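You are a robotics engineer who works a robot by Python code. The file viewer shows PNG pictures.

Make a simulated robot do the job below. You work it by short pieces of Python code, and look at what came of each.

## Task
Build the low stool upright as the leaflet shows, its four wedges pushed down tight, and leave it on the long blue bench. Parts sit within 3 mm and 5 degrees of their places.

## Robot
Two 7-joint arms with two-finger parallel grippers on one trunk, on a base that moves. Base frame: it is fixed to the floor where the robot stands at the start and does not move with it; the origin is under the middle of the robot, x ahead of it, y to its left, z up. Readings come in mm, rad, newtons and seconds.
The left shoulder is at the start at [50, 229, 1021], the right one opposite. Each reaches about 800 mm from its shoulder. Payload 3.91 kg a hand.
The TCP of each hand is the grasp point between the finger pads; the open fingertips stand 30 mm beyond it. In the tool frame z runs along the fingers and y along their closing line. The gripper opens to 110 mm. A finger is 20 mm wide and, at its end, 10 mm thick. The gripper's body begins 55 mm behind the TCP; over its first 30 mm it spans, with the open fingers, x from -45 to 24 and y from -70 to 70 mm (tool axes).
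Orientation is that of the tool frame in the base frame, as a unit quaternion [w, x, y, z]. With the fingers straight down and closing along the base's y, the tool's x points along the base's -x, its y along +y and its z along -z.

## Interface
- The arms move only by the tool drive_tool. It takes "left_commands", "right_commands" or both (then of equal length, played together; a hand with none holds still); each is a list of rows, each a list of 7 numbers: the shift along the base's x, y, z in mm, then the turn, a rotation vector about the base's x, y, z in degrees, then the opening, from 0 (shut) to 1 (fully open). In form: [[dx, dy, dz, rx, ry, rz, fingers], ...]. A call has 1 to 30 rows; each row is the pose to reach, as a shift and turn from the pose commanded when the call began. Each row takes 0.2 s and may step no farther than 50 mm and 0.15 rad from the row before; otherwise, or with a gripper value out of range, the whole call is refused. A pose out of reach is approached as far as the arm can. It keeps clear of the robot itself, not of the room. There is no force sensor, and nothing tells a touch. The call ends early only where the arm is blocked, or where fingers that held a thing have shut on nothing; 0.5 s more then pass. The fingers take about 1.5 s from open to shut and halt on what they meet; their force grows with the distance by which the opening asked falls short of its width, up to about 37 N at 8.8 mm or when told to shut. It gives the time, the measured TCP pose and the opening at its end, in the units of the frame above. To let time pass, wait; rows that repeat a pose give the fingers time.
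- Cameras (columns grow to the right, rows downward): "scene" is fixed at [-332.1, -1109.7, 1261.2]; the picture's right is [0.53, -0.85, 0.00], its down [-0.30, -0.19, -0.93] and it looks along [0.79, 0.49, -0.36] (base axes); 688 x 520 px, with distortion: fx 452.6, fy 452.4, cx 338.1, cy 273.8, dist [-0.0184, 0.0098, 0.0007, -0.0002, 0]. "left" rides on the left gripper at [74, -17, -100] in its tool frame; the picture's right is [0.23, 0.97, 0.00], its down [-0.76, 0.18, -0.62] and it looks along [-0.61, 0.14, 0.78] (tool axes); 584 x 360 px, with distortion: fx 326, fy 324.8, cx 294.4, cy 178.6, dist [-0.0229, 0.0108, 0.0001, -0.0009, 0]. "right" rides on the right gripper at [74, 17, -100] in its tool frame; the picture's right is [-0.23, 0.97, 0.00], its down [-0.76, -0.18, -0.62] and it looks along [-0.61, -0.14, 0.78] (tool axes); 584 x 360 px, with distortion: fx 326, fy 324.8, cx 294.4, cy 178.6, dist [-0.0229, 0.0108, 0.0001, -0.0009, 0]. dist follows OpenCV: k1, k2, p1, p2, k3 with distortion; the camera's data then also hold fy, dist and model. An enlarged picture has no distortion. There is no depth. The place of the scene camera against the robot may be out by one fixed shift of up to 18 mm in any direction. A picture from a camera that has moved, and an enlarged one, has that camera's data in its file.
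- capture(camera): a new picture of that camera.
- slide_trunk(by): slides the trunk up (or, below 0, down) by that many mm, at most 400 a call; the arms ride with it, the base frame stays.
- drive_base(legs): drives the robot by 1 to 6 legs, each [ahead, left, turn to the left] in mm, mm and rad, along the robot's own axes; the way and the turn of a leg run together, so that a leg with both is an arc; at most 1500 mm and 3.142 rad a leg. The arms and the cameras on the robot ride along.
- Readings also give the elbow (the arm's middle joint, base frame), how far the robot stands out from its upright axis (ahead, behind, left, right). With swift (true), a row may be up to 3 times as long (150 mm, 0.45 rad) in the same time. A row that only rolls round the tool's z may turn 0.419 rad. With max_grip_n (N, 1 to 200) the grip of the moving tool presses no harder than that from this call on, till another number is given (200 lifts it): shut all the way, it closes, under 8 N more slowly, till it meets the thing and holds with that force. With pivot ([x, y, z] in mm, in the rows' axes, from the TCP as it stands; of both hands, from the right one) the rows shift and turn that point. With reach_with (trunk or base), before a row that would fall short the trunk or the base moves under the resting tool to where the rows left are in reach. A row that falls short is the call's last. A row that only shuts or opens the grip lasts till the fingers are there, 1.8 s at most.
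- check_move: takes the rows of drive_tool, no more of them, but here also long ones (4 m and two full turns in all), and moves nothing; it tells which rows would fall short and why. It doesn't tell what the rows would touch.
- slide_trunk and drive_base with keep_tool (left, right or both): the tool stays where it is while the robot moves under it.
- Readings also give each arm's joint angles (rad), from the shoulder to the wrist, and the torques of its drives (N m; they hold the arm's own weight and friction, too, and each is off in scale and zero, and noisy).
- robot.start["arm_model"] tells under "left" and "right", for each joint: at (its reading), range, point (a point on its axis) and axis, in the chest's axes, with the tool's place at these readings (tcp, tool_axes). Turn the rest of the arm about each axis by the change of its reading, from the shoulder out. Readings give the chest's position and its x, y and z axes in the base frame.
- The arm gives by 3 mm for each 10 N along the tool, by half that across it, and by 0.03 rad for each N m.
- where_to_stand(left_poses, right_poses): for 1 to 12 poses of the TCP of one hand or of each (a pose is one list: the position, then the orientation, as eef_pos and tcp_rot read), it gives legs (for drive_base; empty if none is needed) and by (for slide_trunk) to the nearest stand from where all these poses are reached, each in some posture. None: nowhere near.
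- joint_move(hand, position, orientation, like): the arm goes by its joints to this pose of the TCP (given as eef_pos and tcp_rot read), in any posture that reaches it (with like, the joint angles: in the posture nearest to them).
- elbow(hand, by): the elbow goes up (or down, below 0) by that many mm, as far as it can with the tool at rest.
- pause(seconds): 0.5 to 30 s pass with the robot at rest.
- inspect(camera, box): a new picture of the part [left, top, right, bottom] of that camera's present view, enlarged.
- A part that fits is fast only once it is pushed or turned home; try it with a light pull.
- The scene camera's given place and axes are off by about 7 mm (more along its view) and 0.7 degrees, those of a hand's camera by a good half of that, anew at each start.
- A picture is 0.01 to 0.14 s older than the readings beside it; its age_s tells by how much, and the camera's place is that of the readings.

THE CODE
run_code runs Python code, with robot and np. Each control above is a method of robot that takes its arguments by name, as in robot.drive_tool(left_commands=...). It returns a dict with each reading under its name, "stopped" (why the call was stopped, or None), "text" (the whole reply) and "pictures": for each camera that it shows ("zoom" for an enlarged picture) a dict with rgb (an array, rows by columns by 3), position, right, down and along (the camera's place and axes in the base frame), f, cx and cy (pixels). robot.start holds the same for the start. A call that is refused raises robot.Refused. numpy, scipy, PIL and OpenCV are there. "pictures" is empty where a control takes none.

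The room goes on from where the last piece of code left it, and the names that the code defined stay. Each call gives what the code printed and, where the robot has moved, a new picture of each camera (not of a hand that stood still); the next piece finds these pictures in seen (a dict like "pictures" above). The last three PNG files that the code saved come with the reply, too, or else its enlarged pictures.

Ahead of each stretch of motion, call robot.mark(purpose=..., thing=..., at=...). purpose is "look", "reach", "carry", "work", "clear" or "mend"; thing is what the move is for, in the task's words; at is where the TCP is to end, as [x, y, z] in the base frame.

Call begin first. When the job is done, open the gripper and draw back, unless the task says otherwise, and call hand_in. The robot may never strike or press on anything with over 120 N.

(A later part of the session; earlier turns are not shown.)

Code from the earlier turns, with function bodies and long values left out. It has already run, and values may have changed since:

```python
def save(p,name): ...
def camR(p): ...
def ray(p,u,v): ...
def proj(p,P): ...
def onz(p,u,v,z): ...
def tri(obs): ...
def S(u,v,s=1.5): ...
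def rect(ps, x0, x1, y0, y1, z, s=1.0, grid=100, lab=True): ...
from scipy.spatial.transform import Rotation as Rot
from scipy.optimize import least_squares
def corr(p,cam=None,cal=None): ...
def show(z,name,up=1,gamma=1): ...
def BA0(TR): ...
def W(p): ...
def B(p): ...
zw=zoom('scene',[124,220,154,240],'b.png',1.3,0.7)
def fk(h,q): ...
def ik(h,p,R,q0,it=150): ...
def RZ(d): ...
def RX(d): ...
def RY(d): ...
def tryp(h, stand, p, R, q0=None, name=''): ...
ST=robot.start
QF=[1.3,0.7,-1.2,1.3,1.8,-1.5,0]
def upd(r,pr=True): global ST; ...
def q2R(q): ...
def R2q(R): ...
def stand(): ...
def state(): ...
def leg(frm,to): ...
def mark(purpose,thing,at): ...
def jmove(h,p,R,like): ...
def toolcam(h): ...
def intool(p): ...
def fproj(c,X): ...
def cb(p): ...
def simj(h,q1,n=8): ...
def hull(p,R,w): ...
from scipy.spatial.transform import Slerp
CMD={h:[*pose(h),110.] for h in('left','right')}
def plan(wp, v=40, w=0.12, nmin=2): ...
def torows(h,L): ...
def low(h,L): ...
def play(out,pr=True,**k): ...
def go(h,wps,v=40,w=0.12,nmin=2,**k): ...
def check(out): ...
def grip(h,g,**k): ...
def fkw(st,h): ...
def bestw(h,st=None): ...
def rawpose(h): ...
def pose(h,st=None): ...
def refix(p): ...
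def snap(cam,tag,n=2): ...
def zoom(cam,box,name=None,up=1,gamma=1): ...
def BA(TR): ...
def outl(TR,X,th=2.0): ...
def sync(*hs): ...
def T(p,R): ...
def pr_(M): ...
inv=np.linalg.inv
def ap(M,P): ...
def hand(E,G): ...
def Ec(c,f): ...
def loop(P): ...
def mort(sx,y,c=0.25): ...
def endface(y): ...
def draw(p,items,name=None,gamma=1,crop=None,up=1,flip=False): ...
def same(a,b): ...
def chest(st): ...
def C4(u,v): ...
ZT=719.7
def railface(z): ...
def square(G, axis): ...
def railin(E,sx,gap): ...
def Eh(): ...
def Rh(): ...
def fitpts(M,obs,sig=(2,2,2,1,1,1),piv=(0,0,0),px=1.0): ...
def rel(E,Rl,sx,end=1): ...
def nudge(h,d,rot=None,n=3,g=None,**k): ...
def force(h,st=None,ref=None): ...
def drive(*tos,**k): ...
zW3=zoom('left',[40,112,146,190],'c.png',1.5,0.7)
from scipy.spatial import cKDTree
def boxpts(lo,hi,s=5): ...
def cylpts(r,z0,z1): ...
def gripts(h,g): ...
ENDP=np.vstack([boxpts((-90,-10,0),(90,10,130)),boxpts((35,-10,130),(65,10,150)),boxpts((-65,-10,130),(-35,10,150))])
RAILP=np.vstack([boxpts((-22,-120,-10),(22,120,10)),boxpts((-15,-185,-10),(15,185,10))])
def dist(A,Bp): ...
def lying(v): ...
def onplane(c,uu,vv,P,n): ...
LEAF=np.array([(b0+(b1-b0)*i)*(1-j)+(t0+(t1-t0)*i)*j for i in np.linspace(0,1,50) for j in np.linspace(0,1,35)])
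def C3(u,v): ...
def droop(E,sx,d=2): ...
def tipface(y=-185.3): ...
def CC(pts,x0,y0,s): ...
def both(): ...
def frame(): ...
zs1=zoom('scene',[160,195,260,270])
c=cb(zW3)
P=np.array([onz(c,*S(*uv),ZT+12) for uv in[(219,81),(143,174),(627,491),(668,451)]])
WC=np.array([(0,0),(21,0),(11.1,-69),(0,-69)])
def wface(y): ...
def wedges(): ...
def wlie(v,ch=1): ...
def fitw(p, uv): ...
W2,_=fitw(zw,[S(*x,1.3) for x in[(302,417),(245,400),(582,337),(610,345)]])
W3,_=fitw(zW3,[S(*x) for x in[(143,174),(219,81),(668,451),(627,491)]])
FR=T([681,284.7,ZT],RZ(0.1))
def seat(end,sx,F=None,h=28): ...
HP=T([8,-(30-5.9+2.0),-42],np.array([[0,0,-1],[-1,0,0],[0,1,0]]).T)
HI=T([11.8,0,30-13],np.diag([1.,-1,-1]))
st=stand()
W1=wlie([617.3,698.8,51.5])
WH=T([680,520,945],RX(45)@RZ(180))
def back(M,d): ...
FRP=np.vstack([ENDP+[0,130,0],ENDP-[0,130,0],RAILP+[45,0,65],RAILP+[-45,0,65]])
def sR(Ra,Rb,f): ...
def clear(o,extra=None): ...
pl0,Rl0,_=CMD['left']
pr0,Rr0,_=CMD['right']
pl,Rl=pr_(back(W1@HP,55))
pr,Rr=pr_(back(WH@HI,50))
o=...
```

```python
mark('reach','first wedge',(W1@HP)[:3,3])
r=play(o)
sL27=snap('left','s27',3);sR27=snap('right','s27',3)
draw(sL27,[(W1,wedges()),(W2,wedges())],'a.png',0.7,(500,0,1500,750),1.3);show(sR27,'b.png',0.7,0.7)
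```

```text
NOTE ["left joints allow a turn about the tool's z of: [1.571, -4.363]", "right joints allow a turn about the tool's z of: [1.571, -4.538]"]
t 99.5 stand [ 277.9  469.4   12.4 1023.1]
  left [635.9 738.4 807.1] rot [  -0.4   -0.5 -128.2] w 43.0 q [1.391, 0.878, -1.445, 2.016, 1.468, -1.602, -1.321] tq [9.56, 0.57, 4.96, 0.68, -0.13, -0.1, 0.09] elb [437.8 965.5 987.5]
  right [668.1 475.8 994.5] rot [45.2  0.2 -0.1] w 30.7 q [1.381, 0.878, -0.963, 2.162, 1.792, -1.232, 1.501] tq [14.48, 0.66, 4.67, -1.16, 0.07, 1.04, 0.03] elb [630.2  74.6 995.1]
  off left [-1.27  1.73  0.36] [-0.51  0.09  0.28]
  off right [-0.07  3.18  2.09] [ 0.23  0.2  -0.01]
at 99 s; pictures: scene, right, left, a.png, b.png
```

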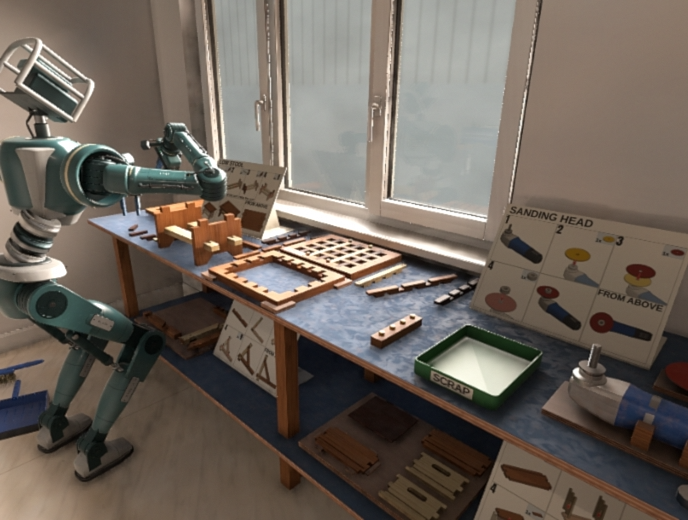

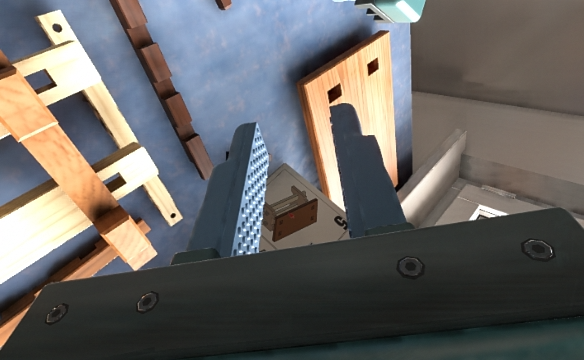

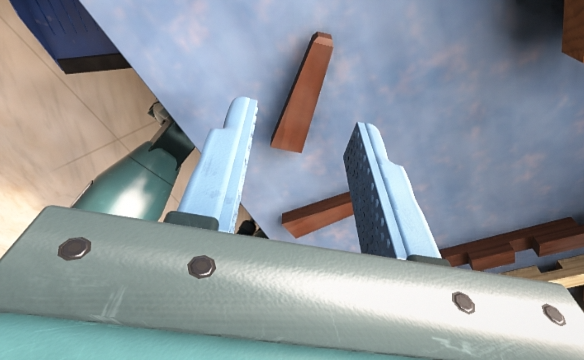

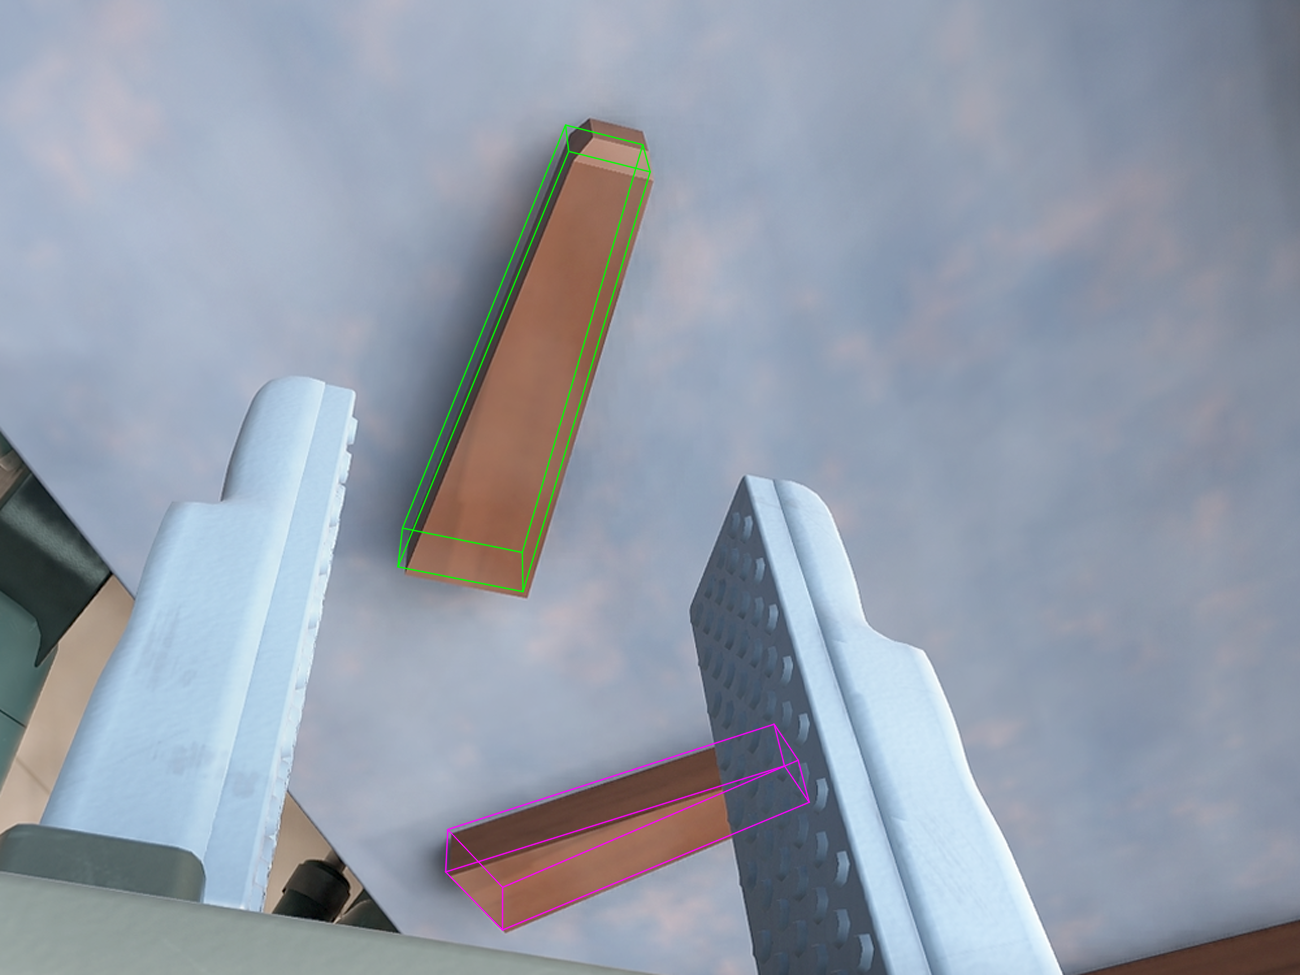

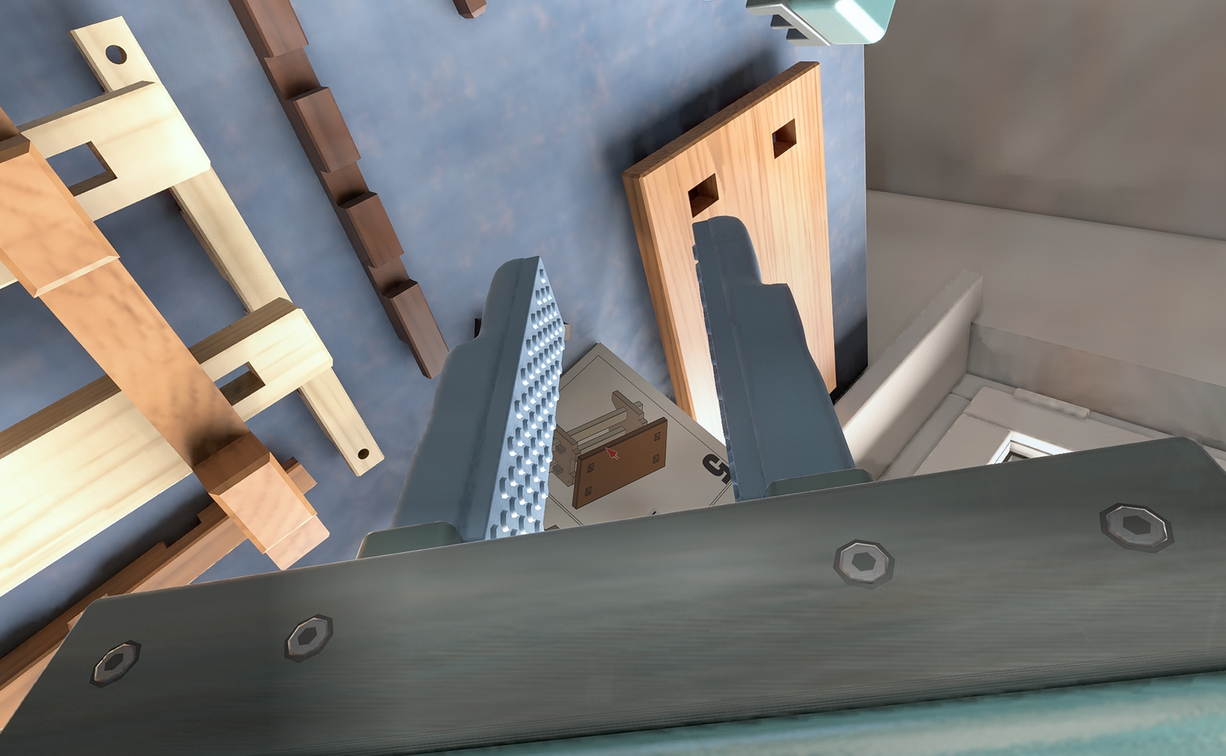

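```python
W1,ch=fitw(sL27,CC([(528,598),(406,572),(574,161),(653,181)],500,0,1.3));assert ch==1
CMD['left'][0]=CMD['left'][0]+[-0.8,1.2,0.2]
p,R=pr_(W1@HP)
r=go('left',[(p,R,32)],v=28,pr=False)
r=grip('left',0,pr=False);print(ST['left_grip_width']);assert 13<ST['left_grip_width']<19
GL=inv(T(*pose('left')))@W1;GL[1,3]=inv(HP)[1,3]
p1,R1=hand(WH,GL)
o=plan({'left':[(p+[0,-5,60],sR(R,R1,.12),0),(p1+[-5,45,-15],sR(R,R1,.8),0),(p1,R1,0)]},w=0.13);clear(o)
mark('carry','first wedge',p1)
r=play(o)
sL28=snap('left','s28',3);sR28=snap('right','s28',3)
draw(sL28,[(Eh(),wedges())],'a.png',0.6,(600,100,1200,750),1.6);draw(sR28,[(Eh(),wedges())],'b.png',0.6,(550,0,1150,500),2);
```

```text
[(np.float64(0.79), 1, array([617.7, 697.2,  51.8])), (np.float64(3.26), -1, array([602.4, 711. ,  44. ]))]
NOTE ["left joints allow a turn about the tool's z of: [1.571, -4.363]"]
  off left [-0.42 -1.28 -0.3 ] [-0.39  0.14  0.35]
NOTE ["left joints allow a turn about the tool's z of: [1.571, -4.363]"]
  off left [ 0.12 -1.16  0.42] [-0.36  0.03 -0.16]
14.6
left to things [212. 221. 233. 218. 199. 181. 166. 155. 136. 126.]
hand to hand [177. 182. 183. 175. 159. 141. 124. 100.  78.  68.]
NOTE ["left joints allow a turn about the tool's z of: [2.443, -4.189]"]
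t 104.2 stand [ 277.9  469.4   12.4 1023.5]
  left [671.3 566.9 934.1] rot [-35.  -35.7 -84.7] w 14.6 q [1.388, 0.668, -1.201, 1.88, 1.95, -1.196, -0.625] tq [10.43, -0.5, 5.54, 0.73, 0.48, 0.44, 0.06] elb [490.3 926.1 986.5]
  right [668.3 475.4 993.9] rot [45.   0.1 -0.1] w 30.7 q [1.388, 0.881, -0.972, 2.162, 1.794, -1.23, 1.499] tq [14.68, 0.11, 4.56, -1.09, 0.06, 0.96, 0.06] elb [ 628.5   76.  1000.7]
  off left [-0.76 -0.9  -0.5 ] [ 0.04 -0.11  0.28]
at 104 s; pictures: scene, left, a.png, b.png
```

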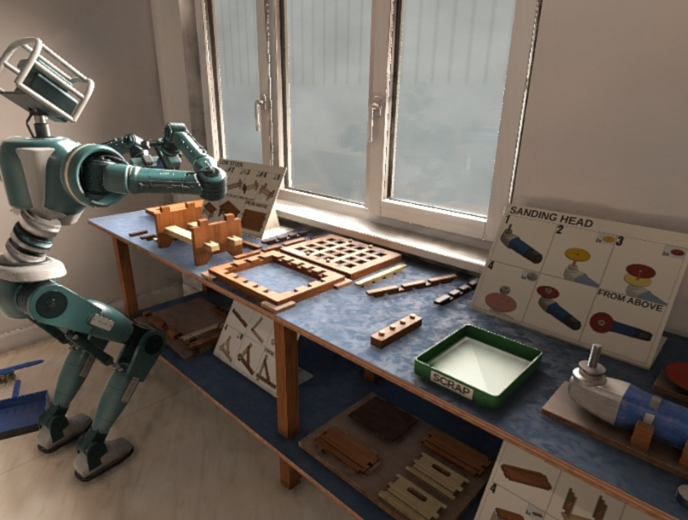

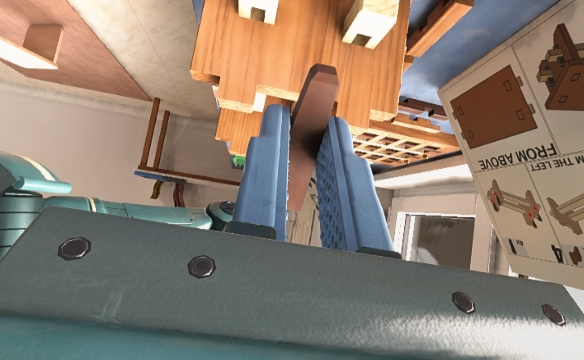

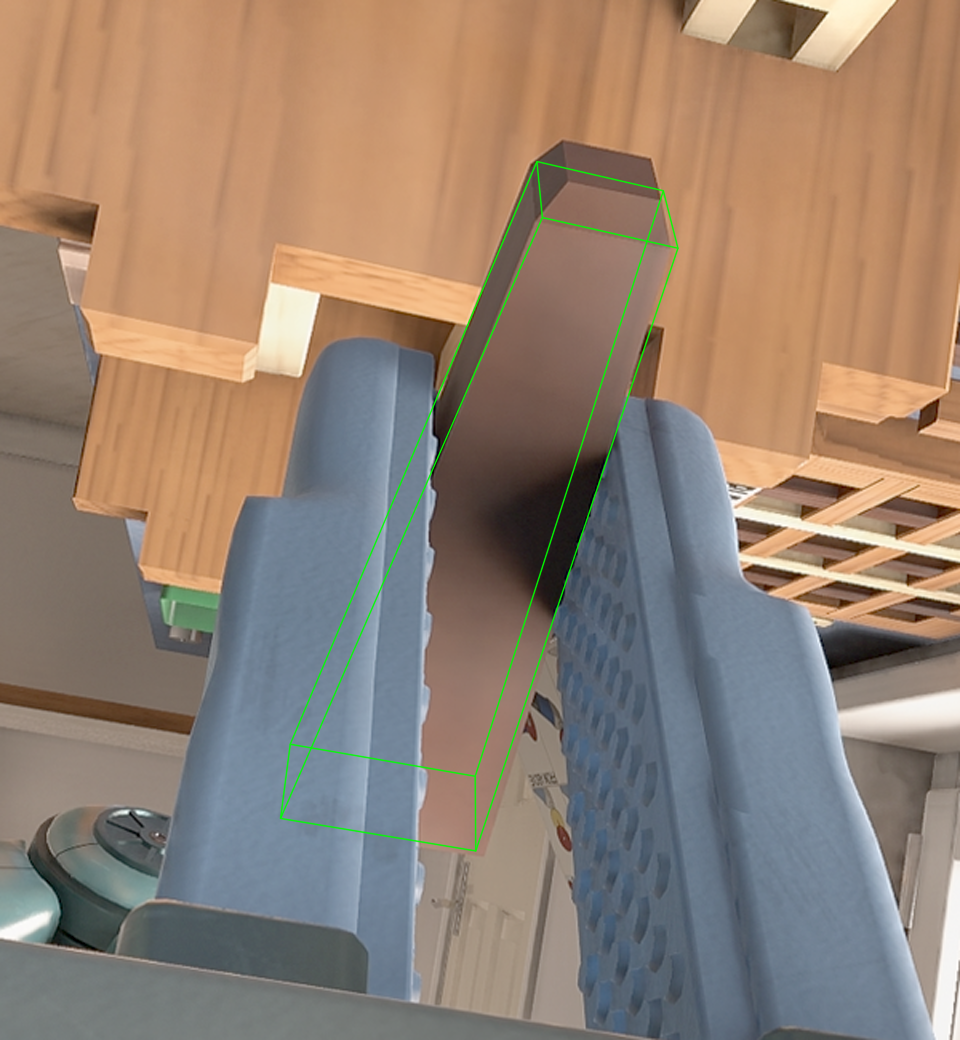

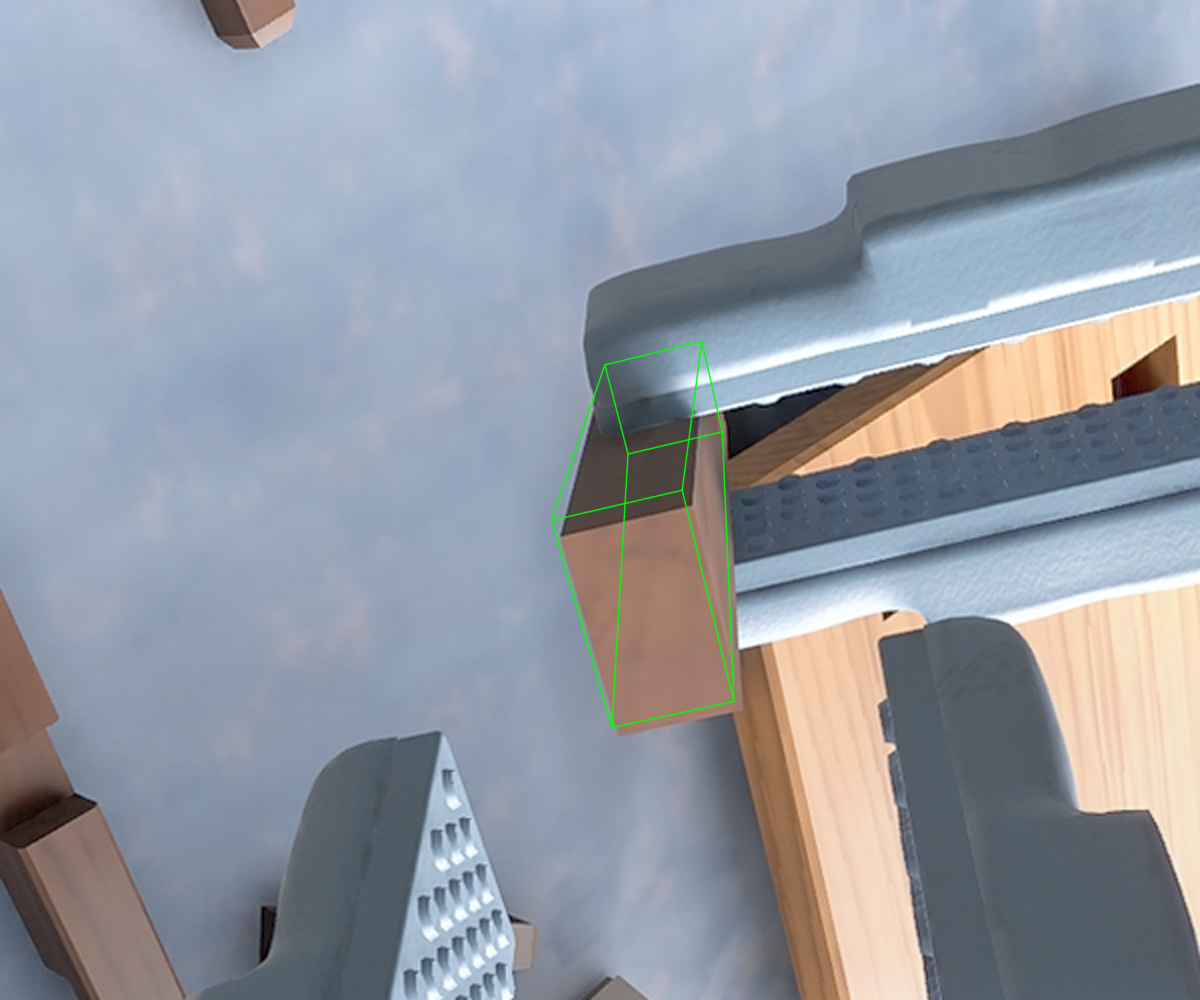

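```python
Wg=Eh()@T([-0.6,-0.4,0.2],np.eye(3))
CMD['right'][0]=CMD['right'][0]+[0.1,2.0,1.2]
p,R=pr_(Wg@HI)
mark('reach','first wedge',p)
r=go('right',[(p,R,22)],v=22,pr=False)
e=inv(Wg@HI)@T(*pose('right'));print('tool error',e[:3,3])
p2=CMD['right'][0]-(Wg@HI)[:3,:3]@e[:3,3]*0.8
r=play({'right':[(p2,R,16),(p2,R,0)]});print(ST['right_grip_width'])
GR=square(inv(T(*pose('right')))@Eh()@T([-0.6,-0.4,0.2],np.eye(3)),1);print(inv(GR)[:3,3])
if 9<ST['right_grip_width']<13:
    mark('clear','first wedge',CMD['left'][0]);r=grip('left',34,pr=False)
sL29=snap('left','s29',2);sR29=snap('right','s29',3)
draw(sL29,[(Rh(),wedges())],'a.png',0.6,(350,50,850,520),1.6);draw(sR29,[(Rh(),wedges())],'b.png',0.6,(550,0,1150,600),1.7);
```

```text
NOTE ["right joints allow a turn about the tool's z of: [1.396, -4.538]"]
  off right [ 0.13 -0.12  0.22] [-0.01  0.34 -0.24]
tool error [-0.1  0.1 -0.2]
NOTE ["right joints allow a turn about the tool's z of: [1.396, -4.538]"]
t 106.5 stand [ 277.9  469.4   12.4 1023.5]
  left [671.  566.5 933.7] rot [-35.  -35.6 -84.8] w 14.6 q [1.388, 0.667, -1.203, 1.88, 1.95, -1.196, -0.625] tq [10.66, -0.27, 5.54, 0.2, 0.45, 0.34, -0.03] elb [487.3 925.8 982.1]
  right [668.9 506.4 956.9] rot [45.   0.2 -0. ] w 10.9 q [1.33, 0.801, -1.051, 2.159, 1.651, -1.164, 1.536] tq [14.68, 0.94, 4.78, -0.67, -0.02, 0.75, 0.1] elb [638.8  94.3 978.3]
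  off right [ 0.67 -0.84  0.15] [-0.01  0.29 -0.24]
10.9
[10.9 -0.  17.5]
NOTE ["left joints allow a turn about the tool's z of: [2.443, -4.189]"]
  off left [-0.84 -1.22 -0.73] [-0.1   0.09  0.2 ]
at 107 s; pictures: scene, right, left, a.png, b.png
```

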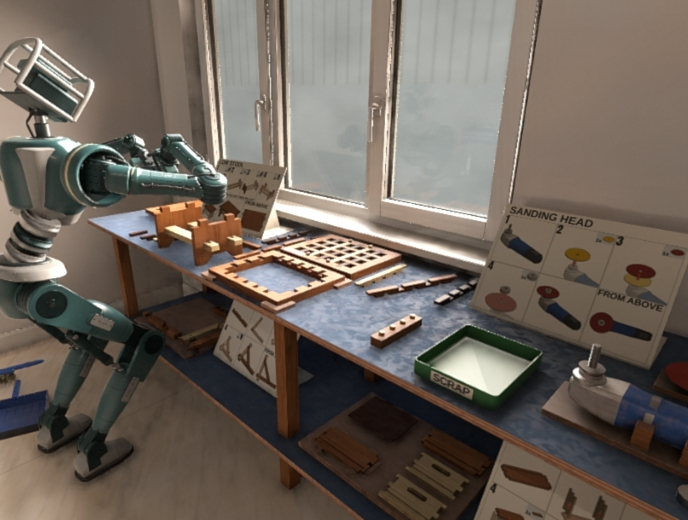

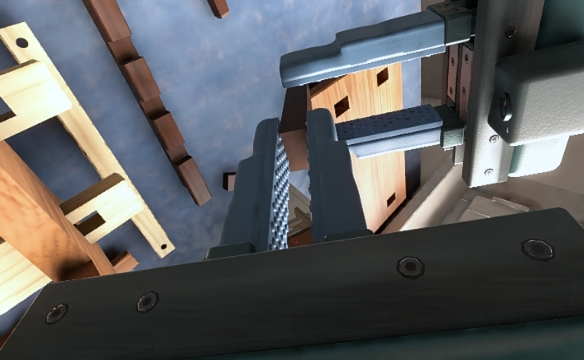

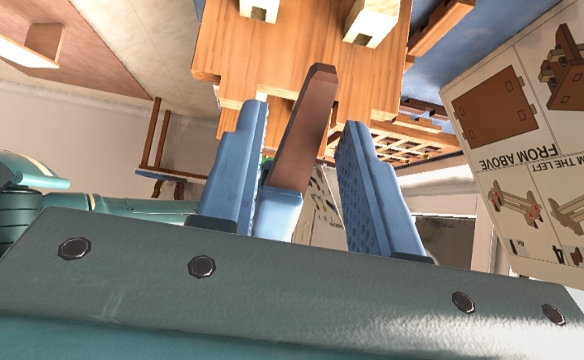

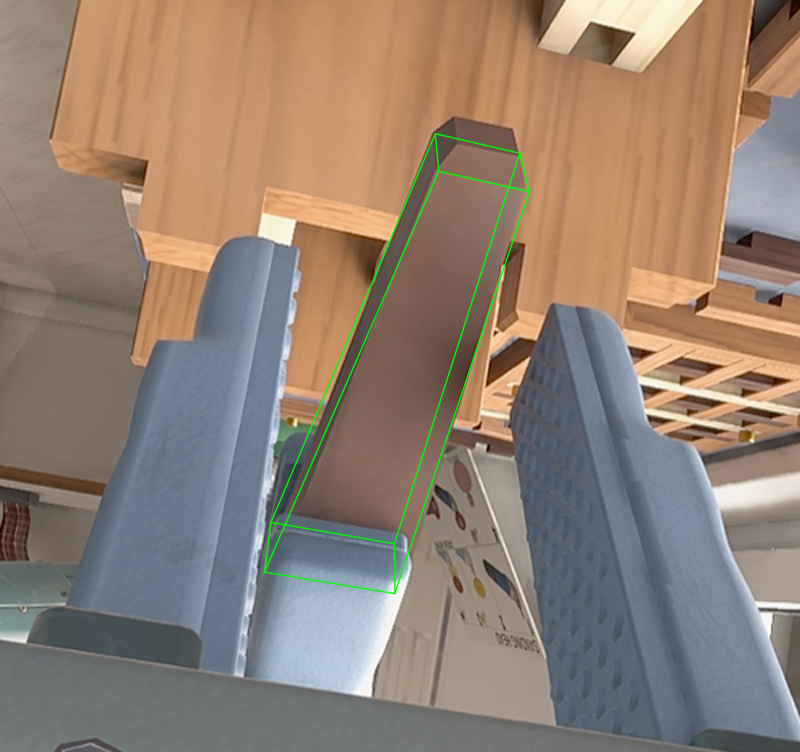

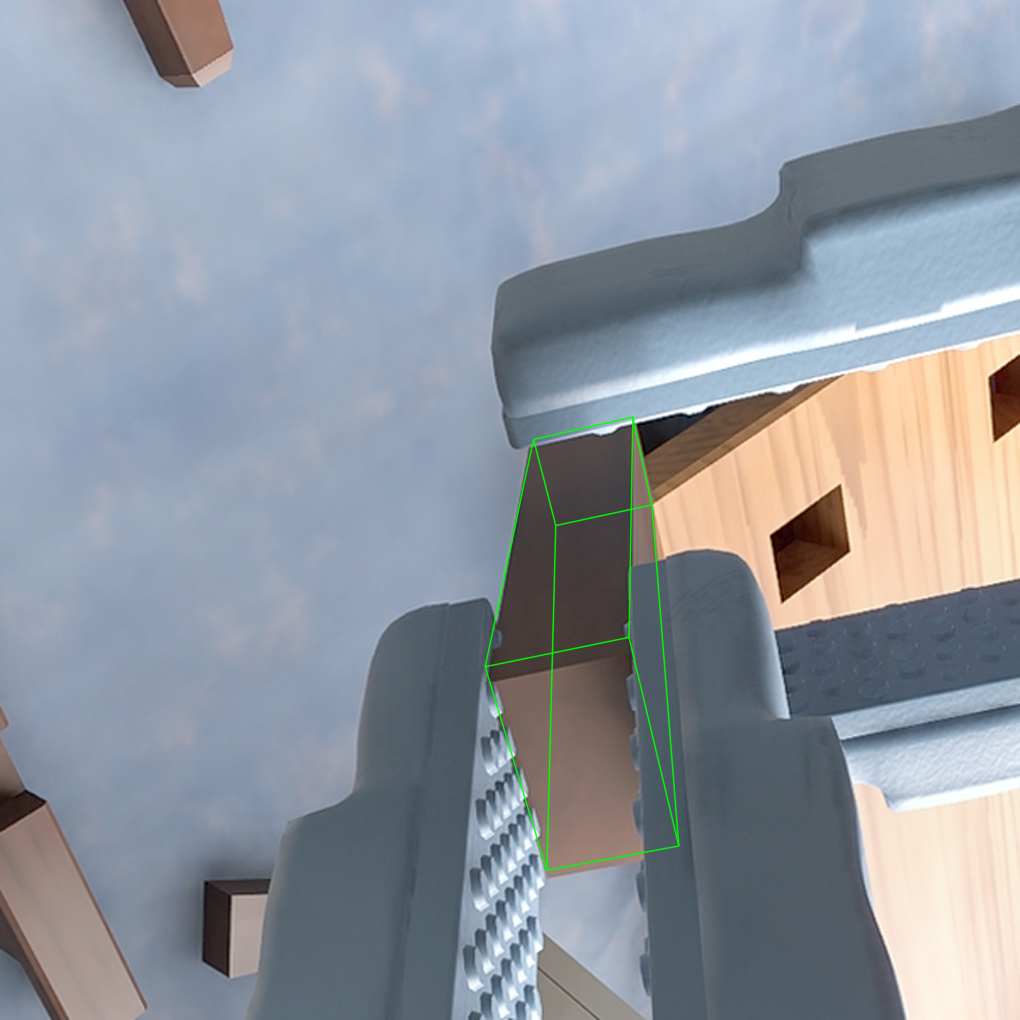

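```python
I3=np.eye(3)
GR=GR@T([-0.8,0,0],I3)
WP=np.array([[x*(21+z*0.143),y,z] for x in(0,.5,1) for y in(-6,6) for z in np.linspace(-72,0,19)])
def to_slot(h,G,end,sx):
    p0,Ra,_=CMD[h];p,R=hand(seat(end,sx,h=72+7)@T([3,0,0],I3),G)
    return [(p0+[0,0,3],Ra,0),((p0+p)/2*[1,1,0]+[0,0,1005],sR(Ra,R,.5),0),([p[0],p[1]+12*end,985],sR(Ra,R,.93),0),(p,R,0)]
pl0,Rl0,_=CMD['left'];pl,Rl=pr_(back(W2@HP,55))
o=plan({'left':[(pl0-Rl0[:,2]*35,None,40),([640,615,915],sR(Rl0,Rl,.45),44),(pl+[2,0,35],sR(Rl0,Rl,.9),44),(pl,Rl,44)],'right':to_slot('right',GR,-1,1)},w=0.14)
check(o);clear(o)
def wclear(o,h,G):
    oh='left' if h=='right' else 'right';L=o.get(oh,[CMD[oh]]*len(o[h]))
    print('wedge to things',np.array([dist(np.vstack([ap(FR,FRP),ap(T(*b[:2]),gripts(oh,b[2]))]),ap(T(*a[:2])@G,WP)) for a,b in zip(o[h],L)]).round())
wclear(o,'right',GR)
```

```text
every row is in reach
left 17 rows; lowest finger, body above bench [ 57. 142.]
right 17 rows; lowest finger, body above bench [141.5 226.5]
left to things [143. 160. 163. 163. 163. 159. 156. 149. 144. 139. 136. 134. 133. 132. 131. 124. 121.]
right to things [ 81.  85.  96.  90.  87.  95. 107. 126. 148. 120.  98.  93.  90.  83.  50.  14.   5.]
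hand to hand [ 19.  29.  46.  74. 111. 154. 198. 231. 267. 315. 366. 408. 435. 441. 435. 422. 414.]
wedge to things [ 13.  28.  34.  48.  76.  58.  59.  71.  98. 109.  61.  37.  31.  25.  11.   7.   3.]
at 107 s; pictures: scene
```

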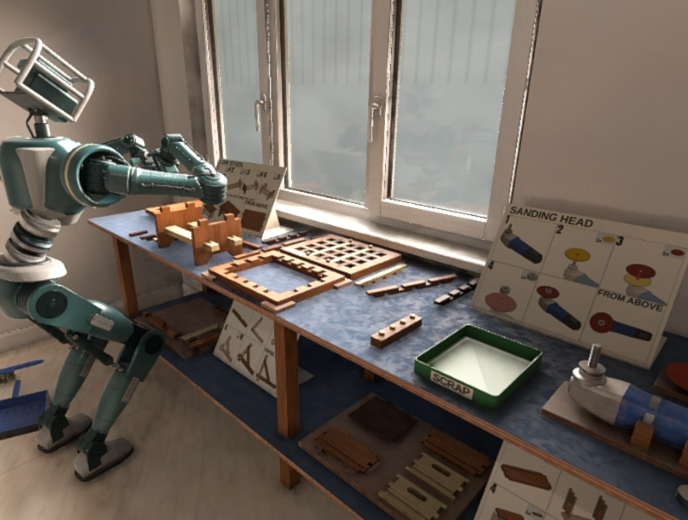

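```python
def to_slot(h,G,end,sx):
    p0,Ra,_=CMD[h];p,R=hand(seat(end,sx,h=72+7)@T([5,0,0],I3),G)
    return [(p0+[0,0,3],Ra,0),((p0+p)/2*[1,1,0]+[0,0,1000],sR(Ra,R,.5),0),([p[0],p[1]+12*end,980],sR(Ra,R,.95),0),(p,R,0)]
o=plan({'left':[(pl0-Rl0[:,2]*35,None,40),([640,615,915],sR(Rl0,Rl,.45),44),(pl+[2,0,35],sR(Rl0,Rl,.9),44),(pl,Rl,44)],'right':to_slot('right',GR,-1,1)},w=0.14,v=34)
mark('carry','first wedge',o['right'][-1][0])
r=play(o)
def frameitems(F): return [(F@T([0,130*e,0],I3),endface(10*e)) for e in(1,-1)]+[(F@T([45*sx,0,65],I3),railface(10)) for sx in(1,-1)]
def wrel(M,end,sx):
    D=inv(seat(end,sx,h=0))@M
    with np.printoptions(precision=2): print('wedge head',D[:3,3],'tip',ap(D,[0,0,-69]),'angles',np.degrees(Rot.from_matrix(D[:3,:3]).as_rotvec()))
wrel(Rh(),-1,1)
sR30=snap('right','s30',3);sL30=snap('left','s30',3);zs1=zoom('scene',[195,210,255,255])
draw(sR30,[(Rh(),wedges())]+frameitems(FR)[1:],'a.png',0.7,(500,0,1500,600),1.4);draw(zs1,[(Rh(),wedges())]+frameitems(FR)[1:],'b.png',0.7,up=1.4)
draw(sL30,[(W2,wedges())],'c.png',0.7,(650,0,1150,550),1.6);
```

```text
NOTE ["left joints allow a turn about the tool's z of: [1.222, -4.712]", "right joints allow a turn about the tool's z of: [3.84, -2.094]"]
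t 111.5 stand [ 277.9  469.4   12.4 1021.5]
  left [618.9 635.6 807.6] rot [  -0.5   -0.4 -172.2] w 42.3 q [1.4, 0.606, -1.468, 2.066, 1.456, -1.639, -1.768] tq [9.87, 0.12, 4.89, 0.62, 0.04, -0.1, 0.03] elb [501.4 912.8 977.8]
  right [726.8 126.9 890.4] rot [ 0.1 -0.1 90. ] w 10.9 q [1.703, 1.501, -1.518, 1.943, 1.649, -1.738, -0.909] tq [9.38, -2.5, 4.94, -1.06, -0.04, 0.1, 0.04] elb [ 478.5  -40.2 1028.7]
  off left [ 0.31 -0.56  0.88] [-0.26  0.32  0.23]
  off right [ 0.56 -1.18 -0.88] [ 0.14  0.02 -0.14]
wedge head [ 6.14  0.58 78.15] tip [5.97 0.55 9.15] angles [-0.02  0.14 -0.14]
at 112 s; pictures: scene, right, left, a.png, b.png, c.png
```

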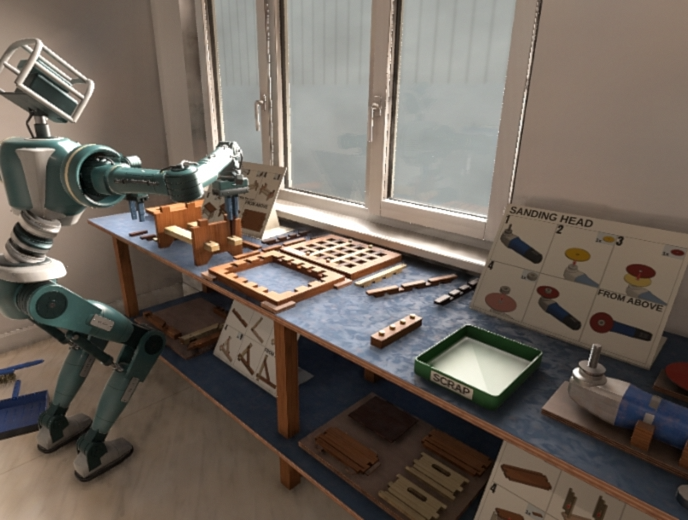

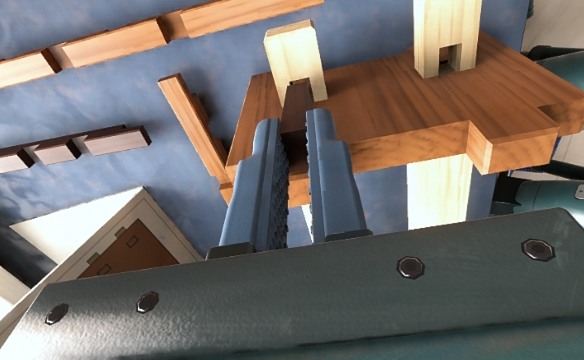

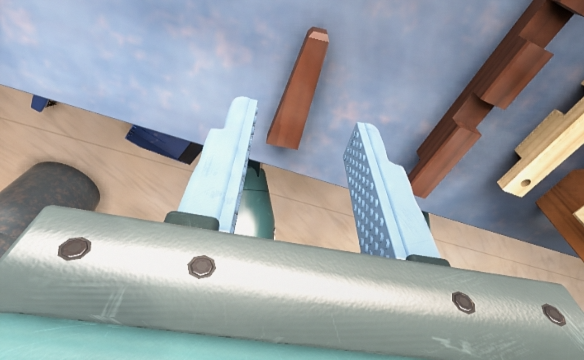

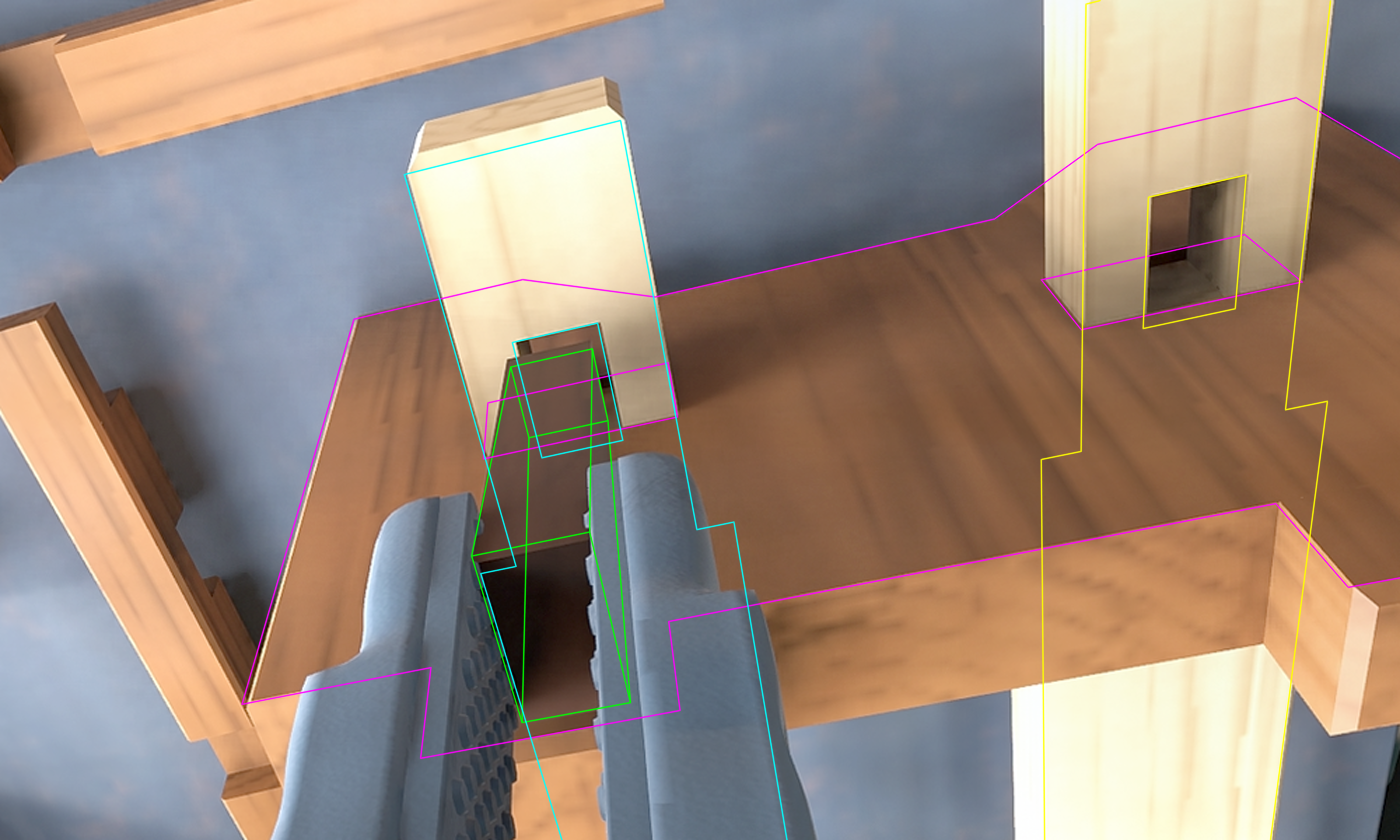

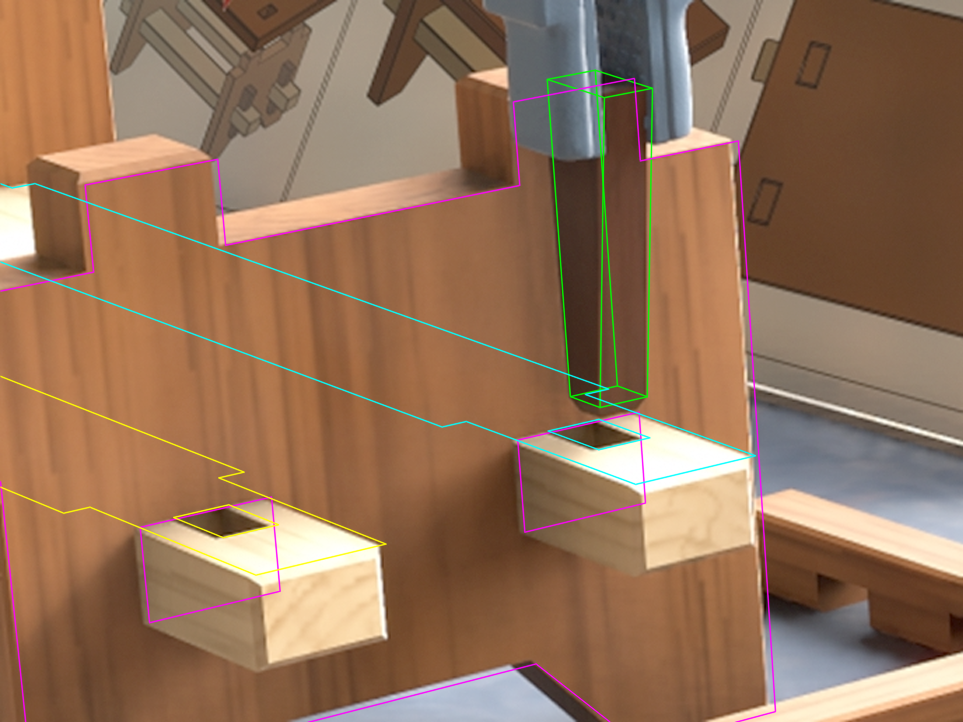

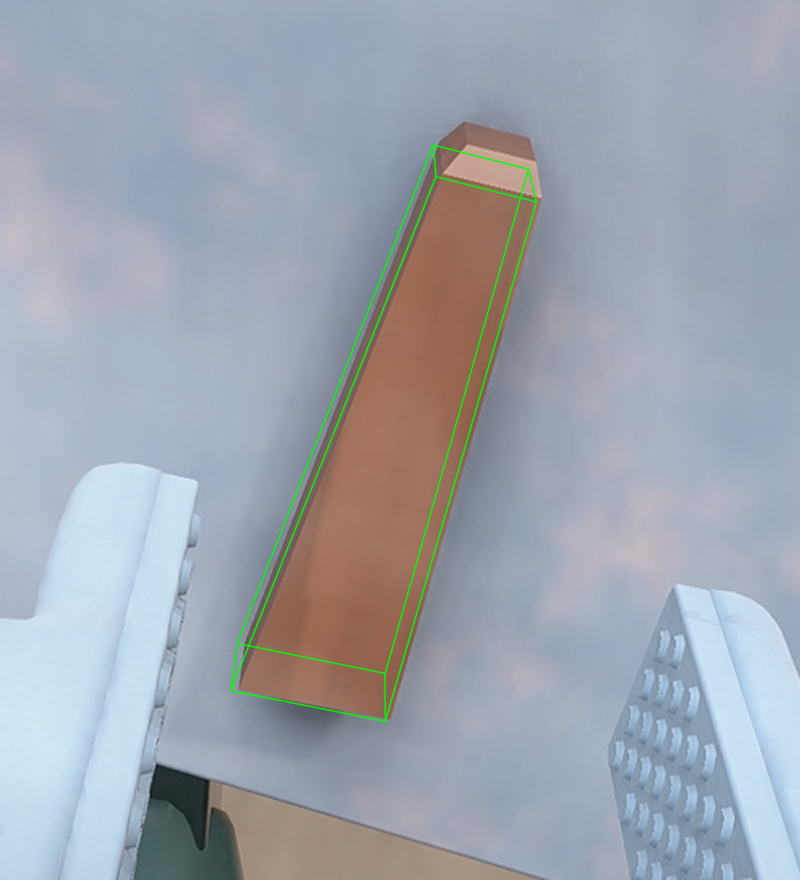

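```python
def wmove(h,G,end,sx,L,v=12,**k):
    # L: wanted head places (x off the board, y, height over the rail), as shifts from the measured one
    S0=seat(end,sx,h=0);D=inv(S0)@T(*pose(h))@G;cur=ap(D,[0,0,-45])+[0,0,45]
    return go(h,[(CMD[h][0]+S0[:3,:3]@(np.array(x,float)-cur),None,0) for x in L],v=v,pr=False,**k)
ref=ST
mark('work','first wedge',hand(seat(-1,1),GR)[0])
r=wmove('right',GR,-1,1,[(2.6,-0.2,73),(1.5,-0.2,58),(0.5,-0.2,31)])
wrel(Rh(),-1,1);print(force('right',ref=ref))
sR31=snap('right','s31',2);zs1=zoom('scene',[195,210,255,255])
draw(sR31,[(Rh(),wedges())]+frameitems(FR)[1:2],'a.png',0.7,(350,0,950,450),1.6);draw(zs1,[(Rh(),wedges())],'b.png',0.7,up=1.4);
```

```text
NOTE ["right joints allow a turn about the tool's z of: [3.84, -2.094]"]
  off right [-0.59 -0.68 -2.05] [ 0.21  0.07 -0.07]
wedge head [ 0.08 -1.36 29.84] tip [ -0.18  -1.44 -39.16] angles [-0.07  0.21 -0.07]
[-2.  -1.3 -0.1]
at 113 s; pictures: scene, right, a.png, b.png
```

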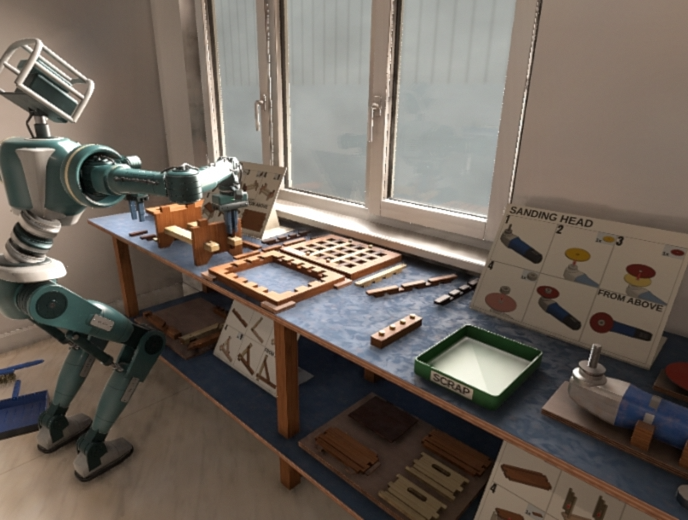

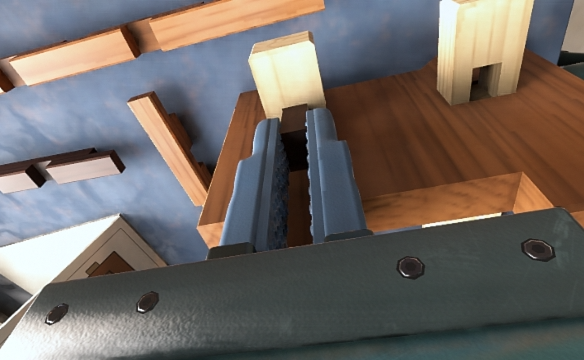

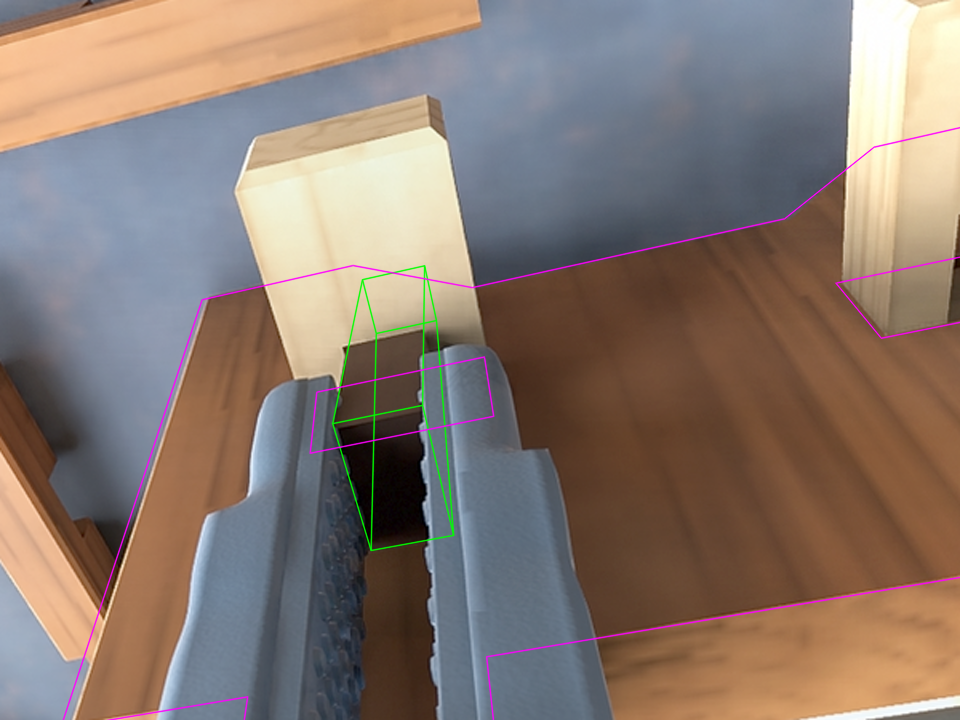

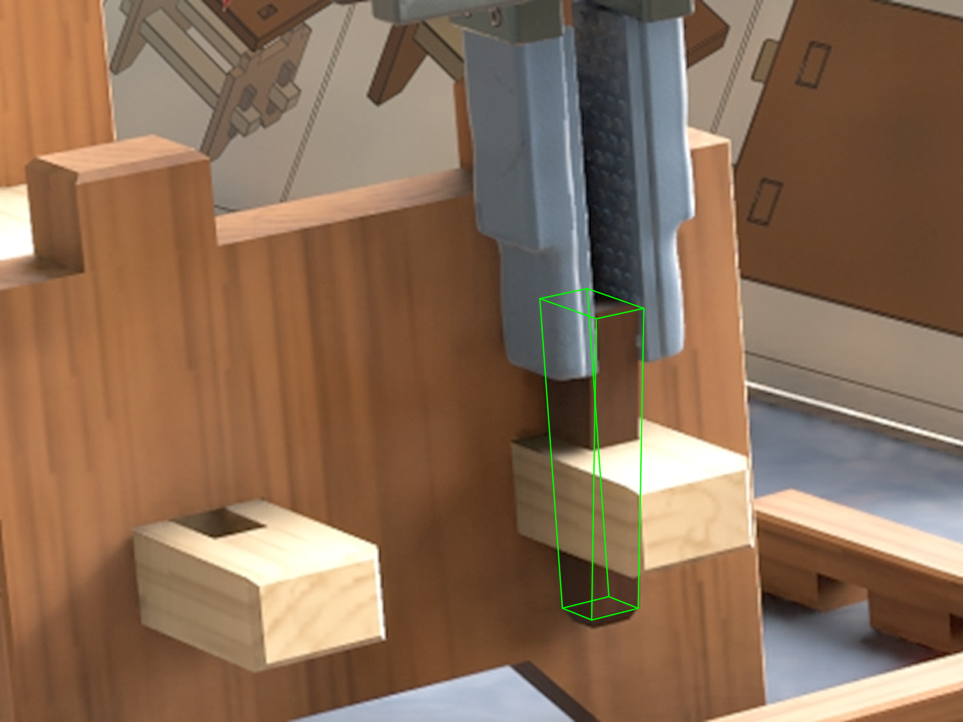

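```python
ref=ST
for d in(9,6,5):
    r=nudge('right',[0.2,0,-d],pr=False);wrel(Rh(),-1,1);F=force('right',ref=ref);print(F)
    if F[2]<-24: break
sR31=snap('right','s31',2);zs1=zoom('scene',[195,210,255,255])
draw(sR31,[(Rh(),wedges())]+frameitems(FR)[1:2],'a.png',0.7,(350,0,950,450),1.6);draw(zs1,[(Rh(),wedges())],'b.png',0.7,up=1.4);
```

```text
NOTE ["right joints allow a turn about the tool's z of: [3.84, -2.094]"]
  off right [ 0.08 -0.99  1.62] [ 0.62 -0.03 -0.14]
wedge head [ 0.27 -0.45 24.6 ] tip [ -0.47  -0.41 -44.4 ] angles [ 0.03  0.62 -0.14]
[-1.6 -1.8 -5.6]
NOTE ["right joints allow a turn about the tool's z of: [3.84, -2.094]"]
  off right [ 0.29 -0.56  5.62] [ 0.45 -0.36 -0.14]
wedge head [-0.11  0.07 22.56] tip [ -0.65   0.5  -46.43] angles [ 0.36  0.45 -0.14]
[ -2.2  -0.5 -12.5]
NOTE ["right joints allow a turn about the tool's z of: [3.84, -2.094]"]
  off right [ 0.53 -1.47  9.38] [ 0.3  -0.09 -0.2 ]
wedge head [ 0.85  0.44 21.29] tip [  0.49   0.55 -47.71] angles [ 0.09  0.3  -0.2 ]
[  3.9   1.3 -19.3]
at 116 s; pictures: scene, right, a.png, b.png
```

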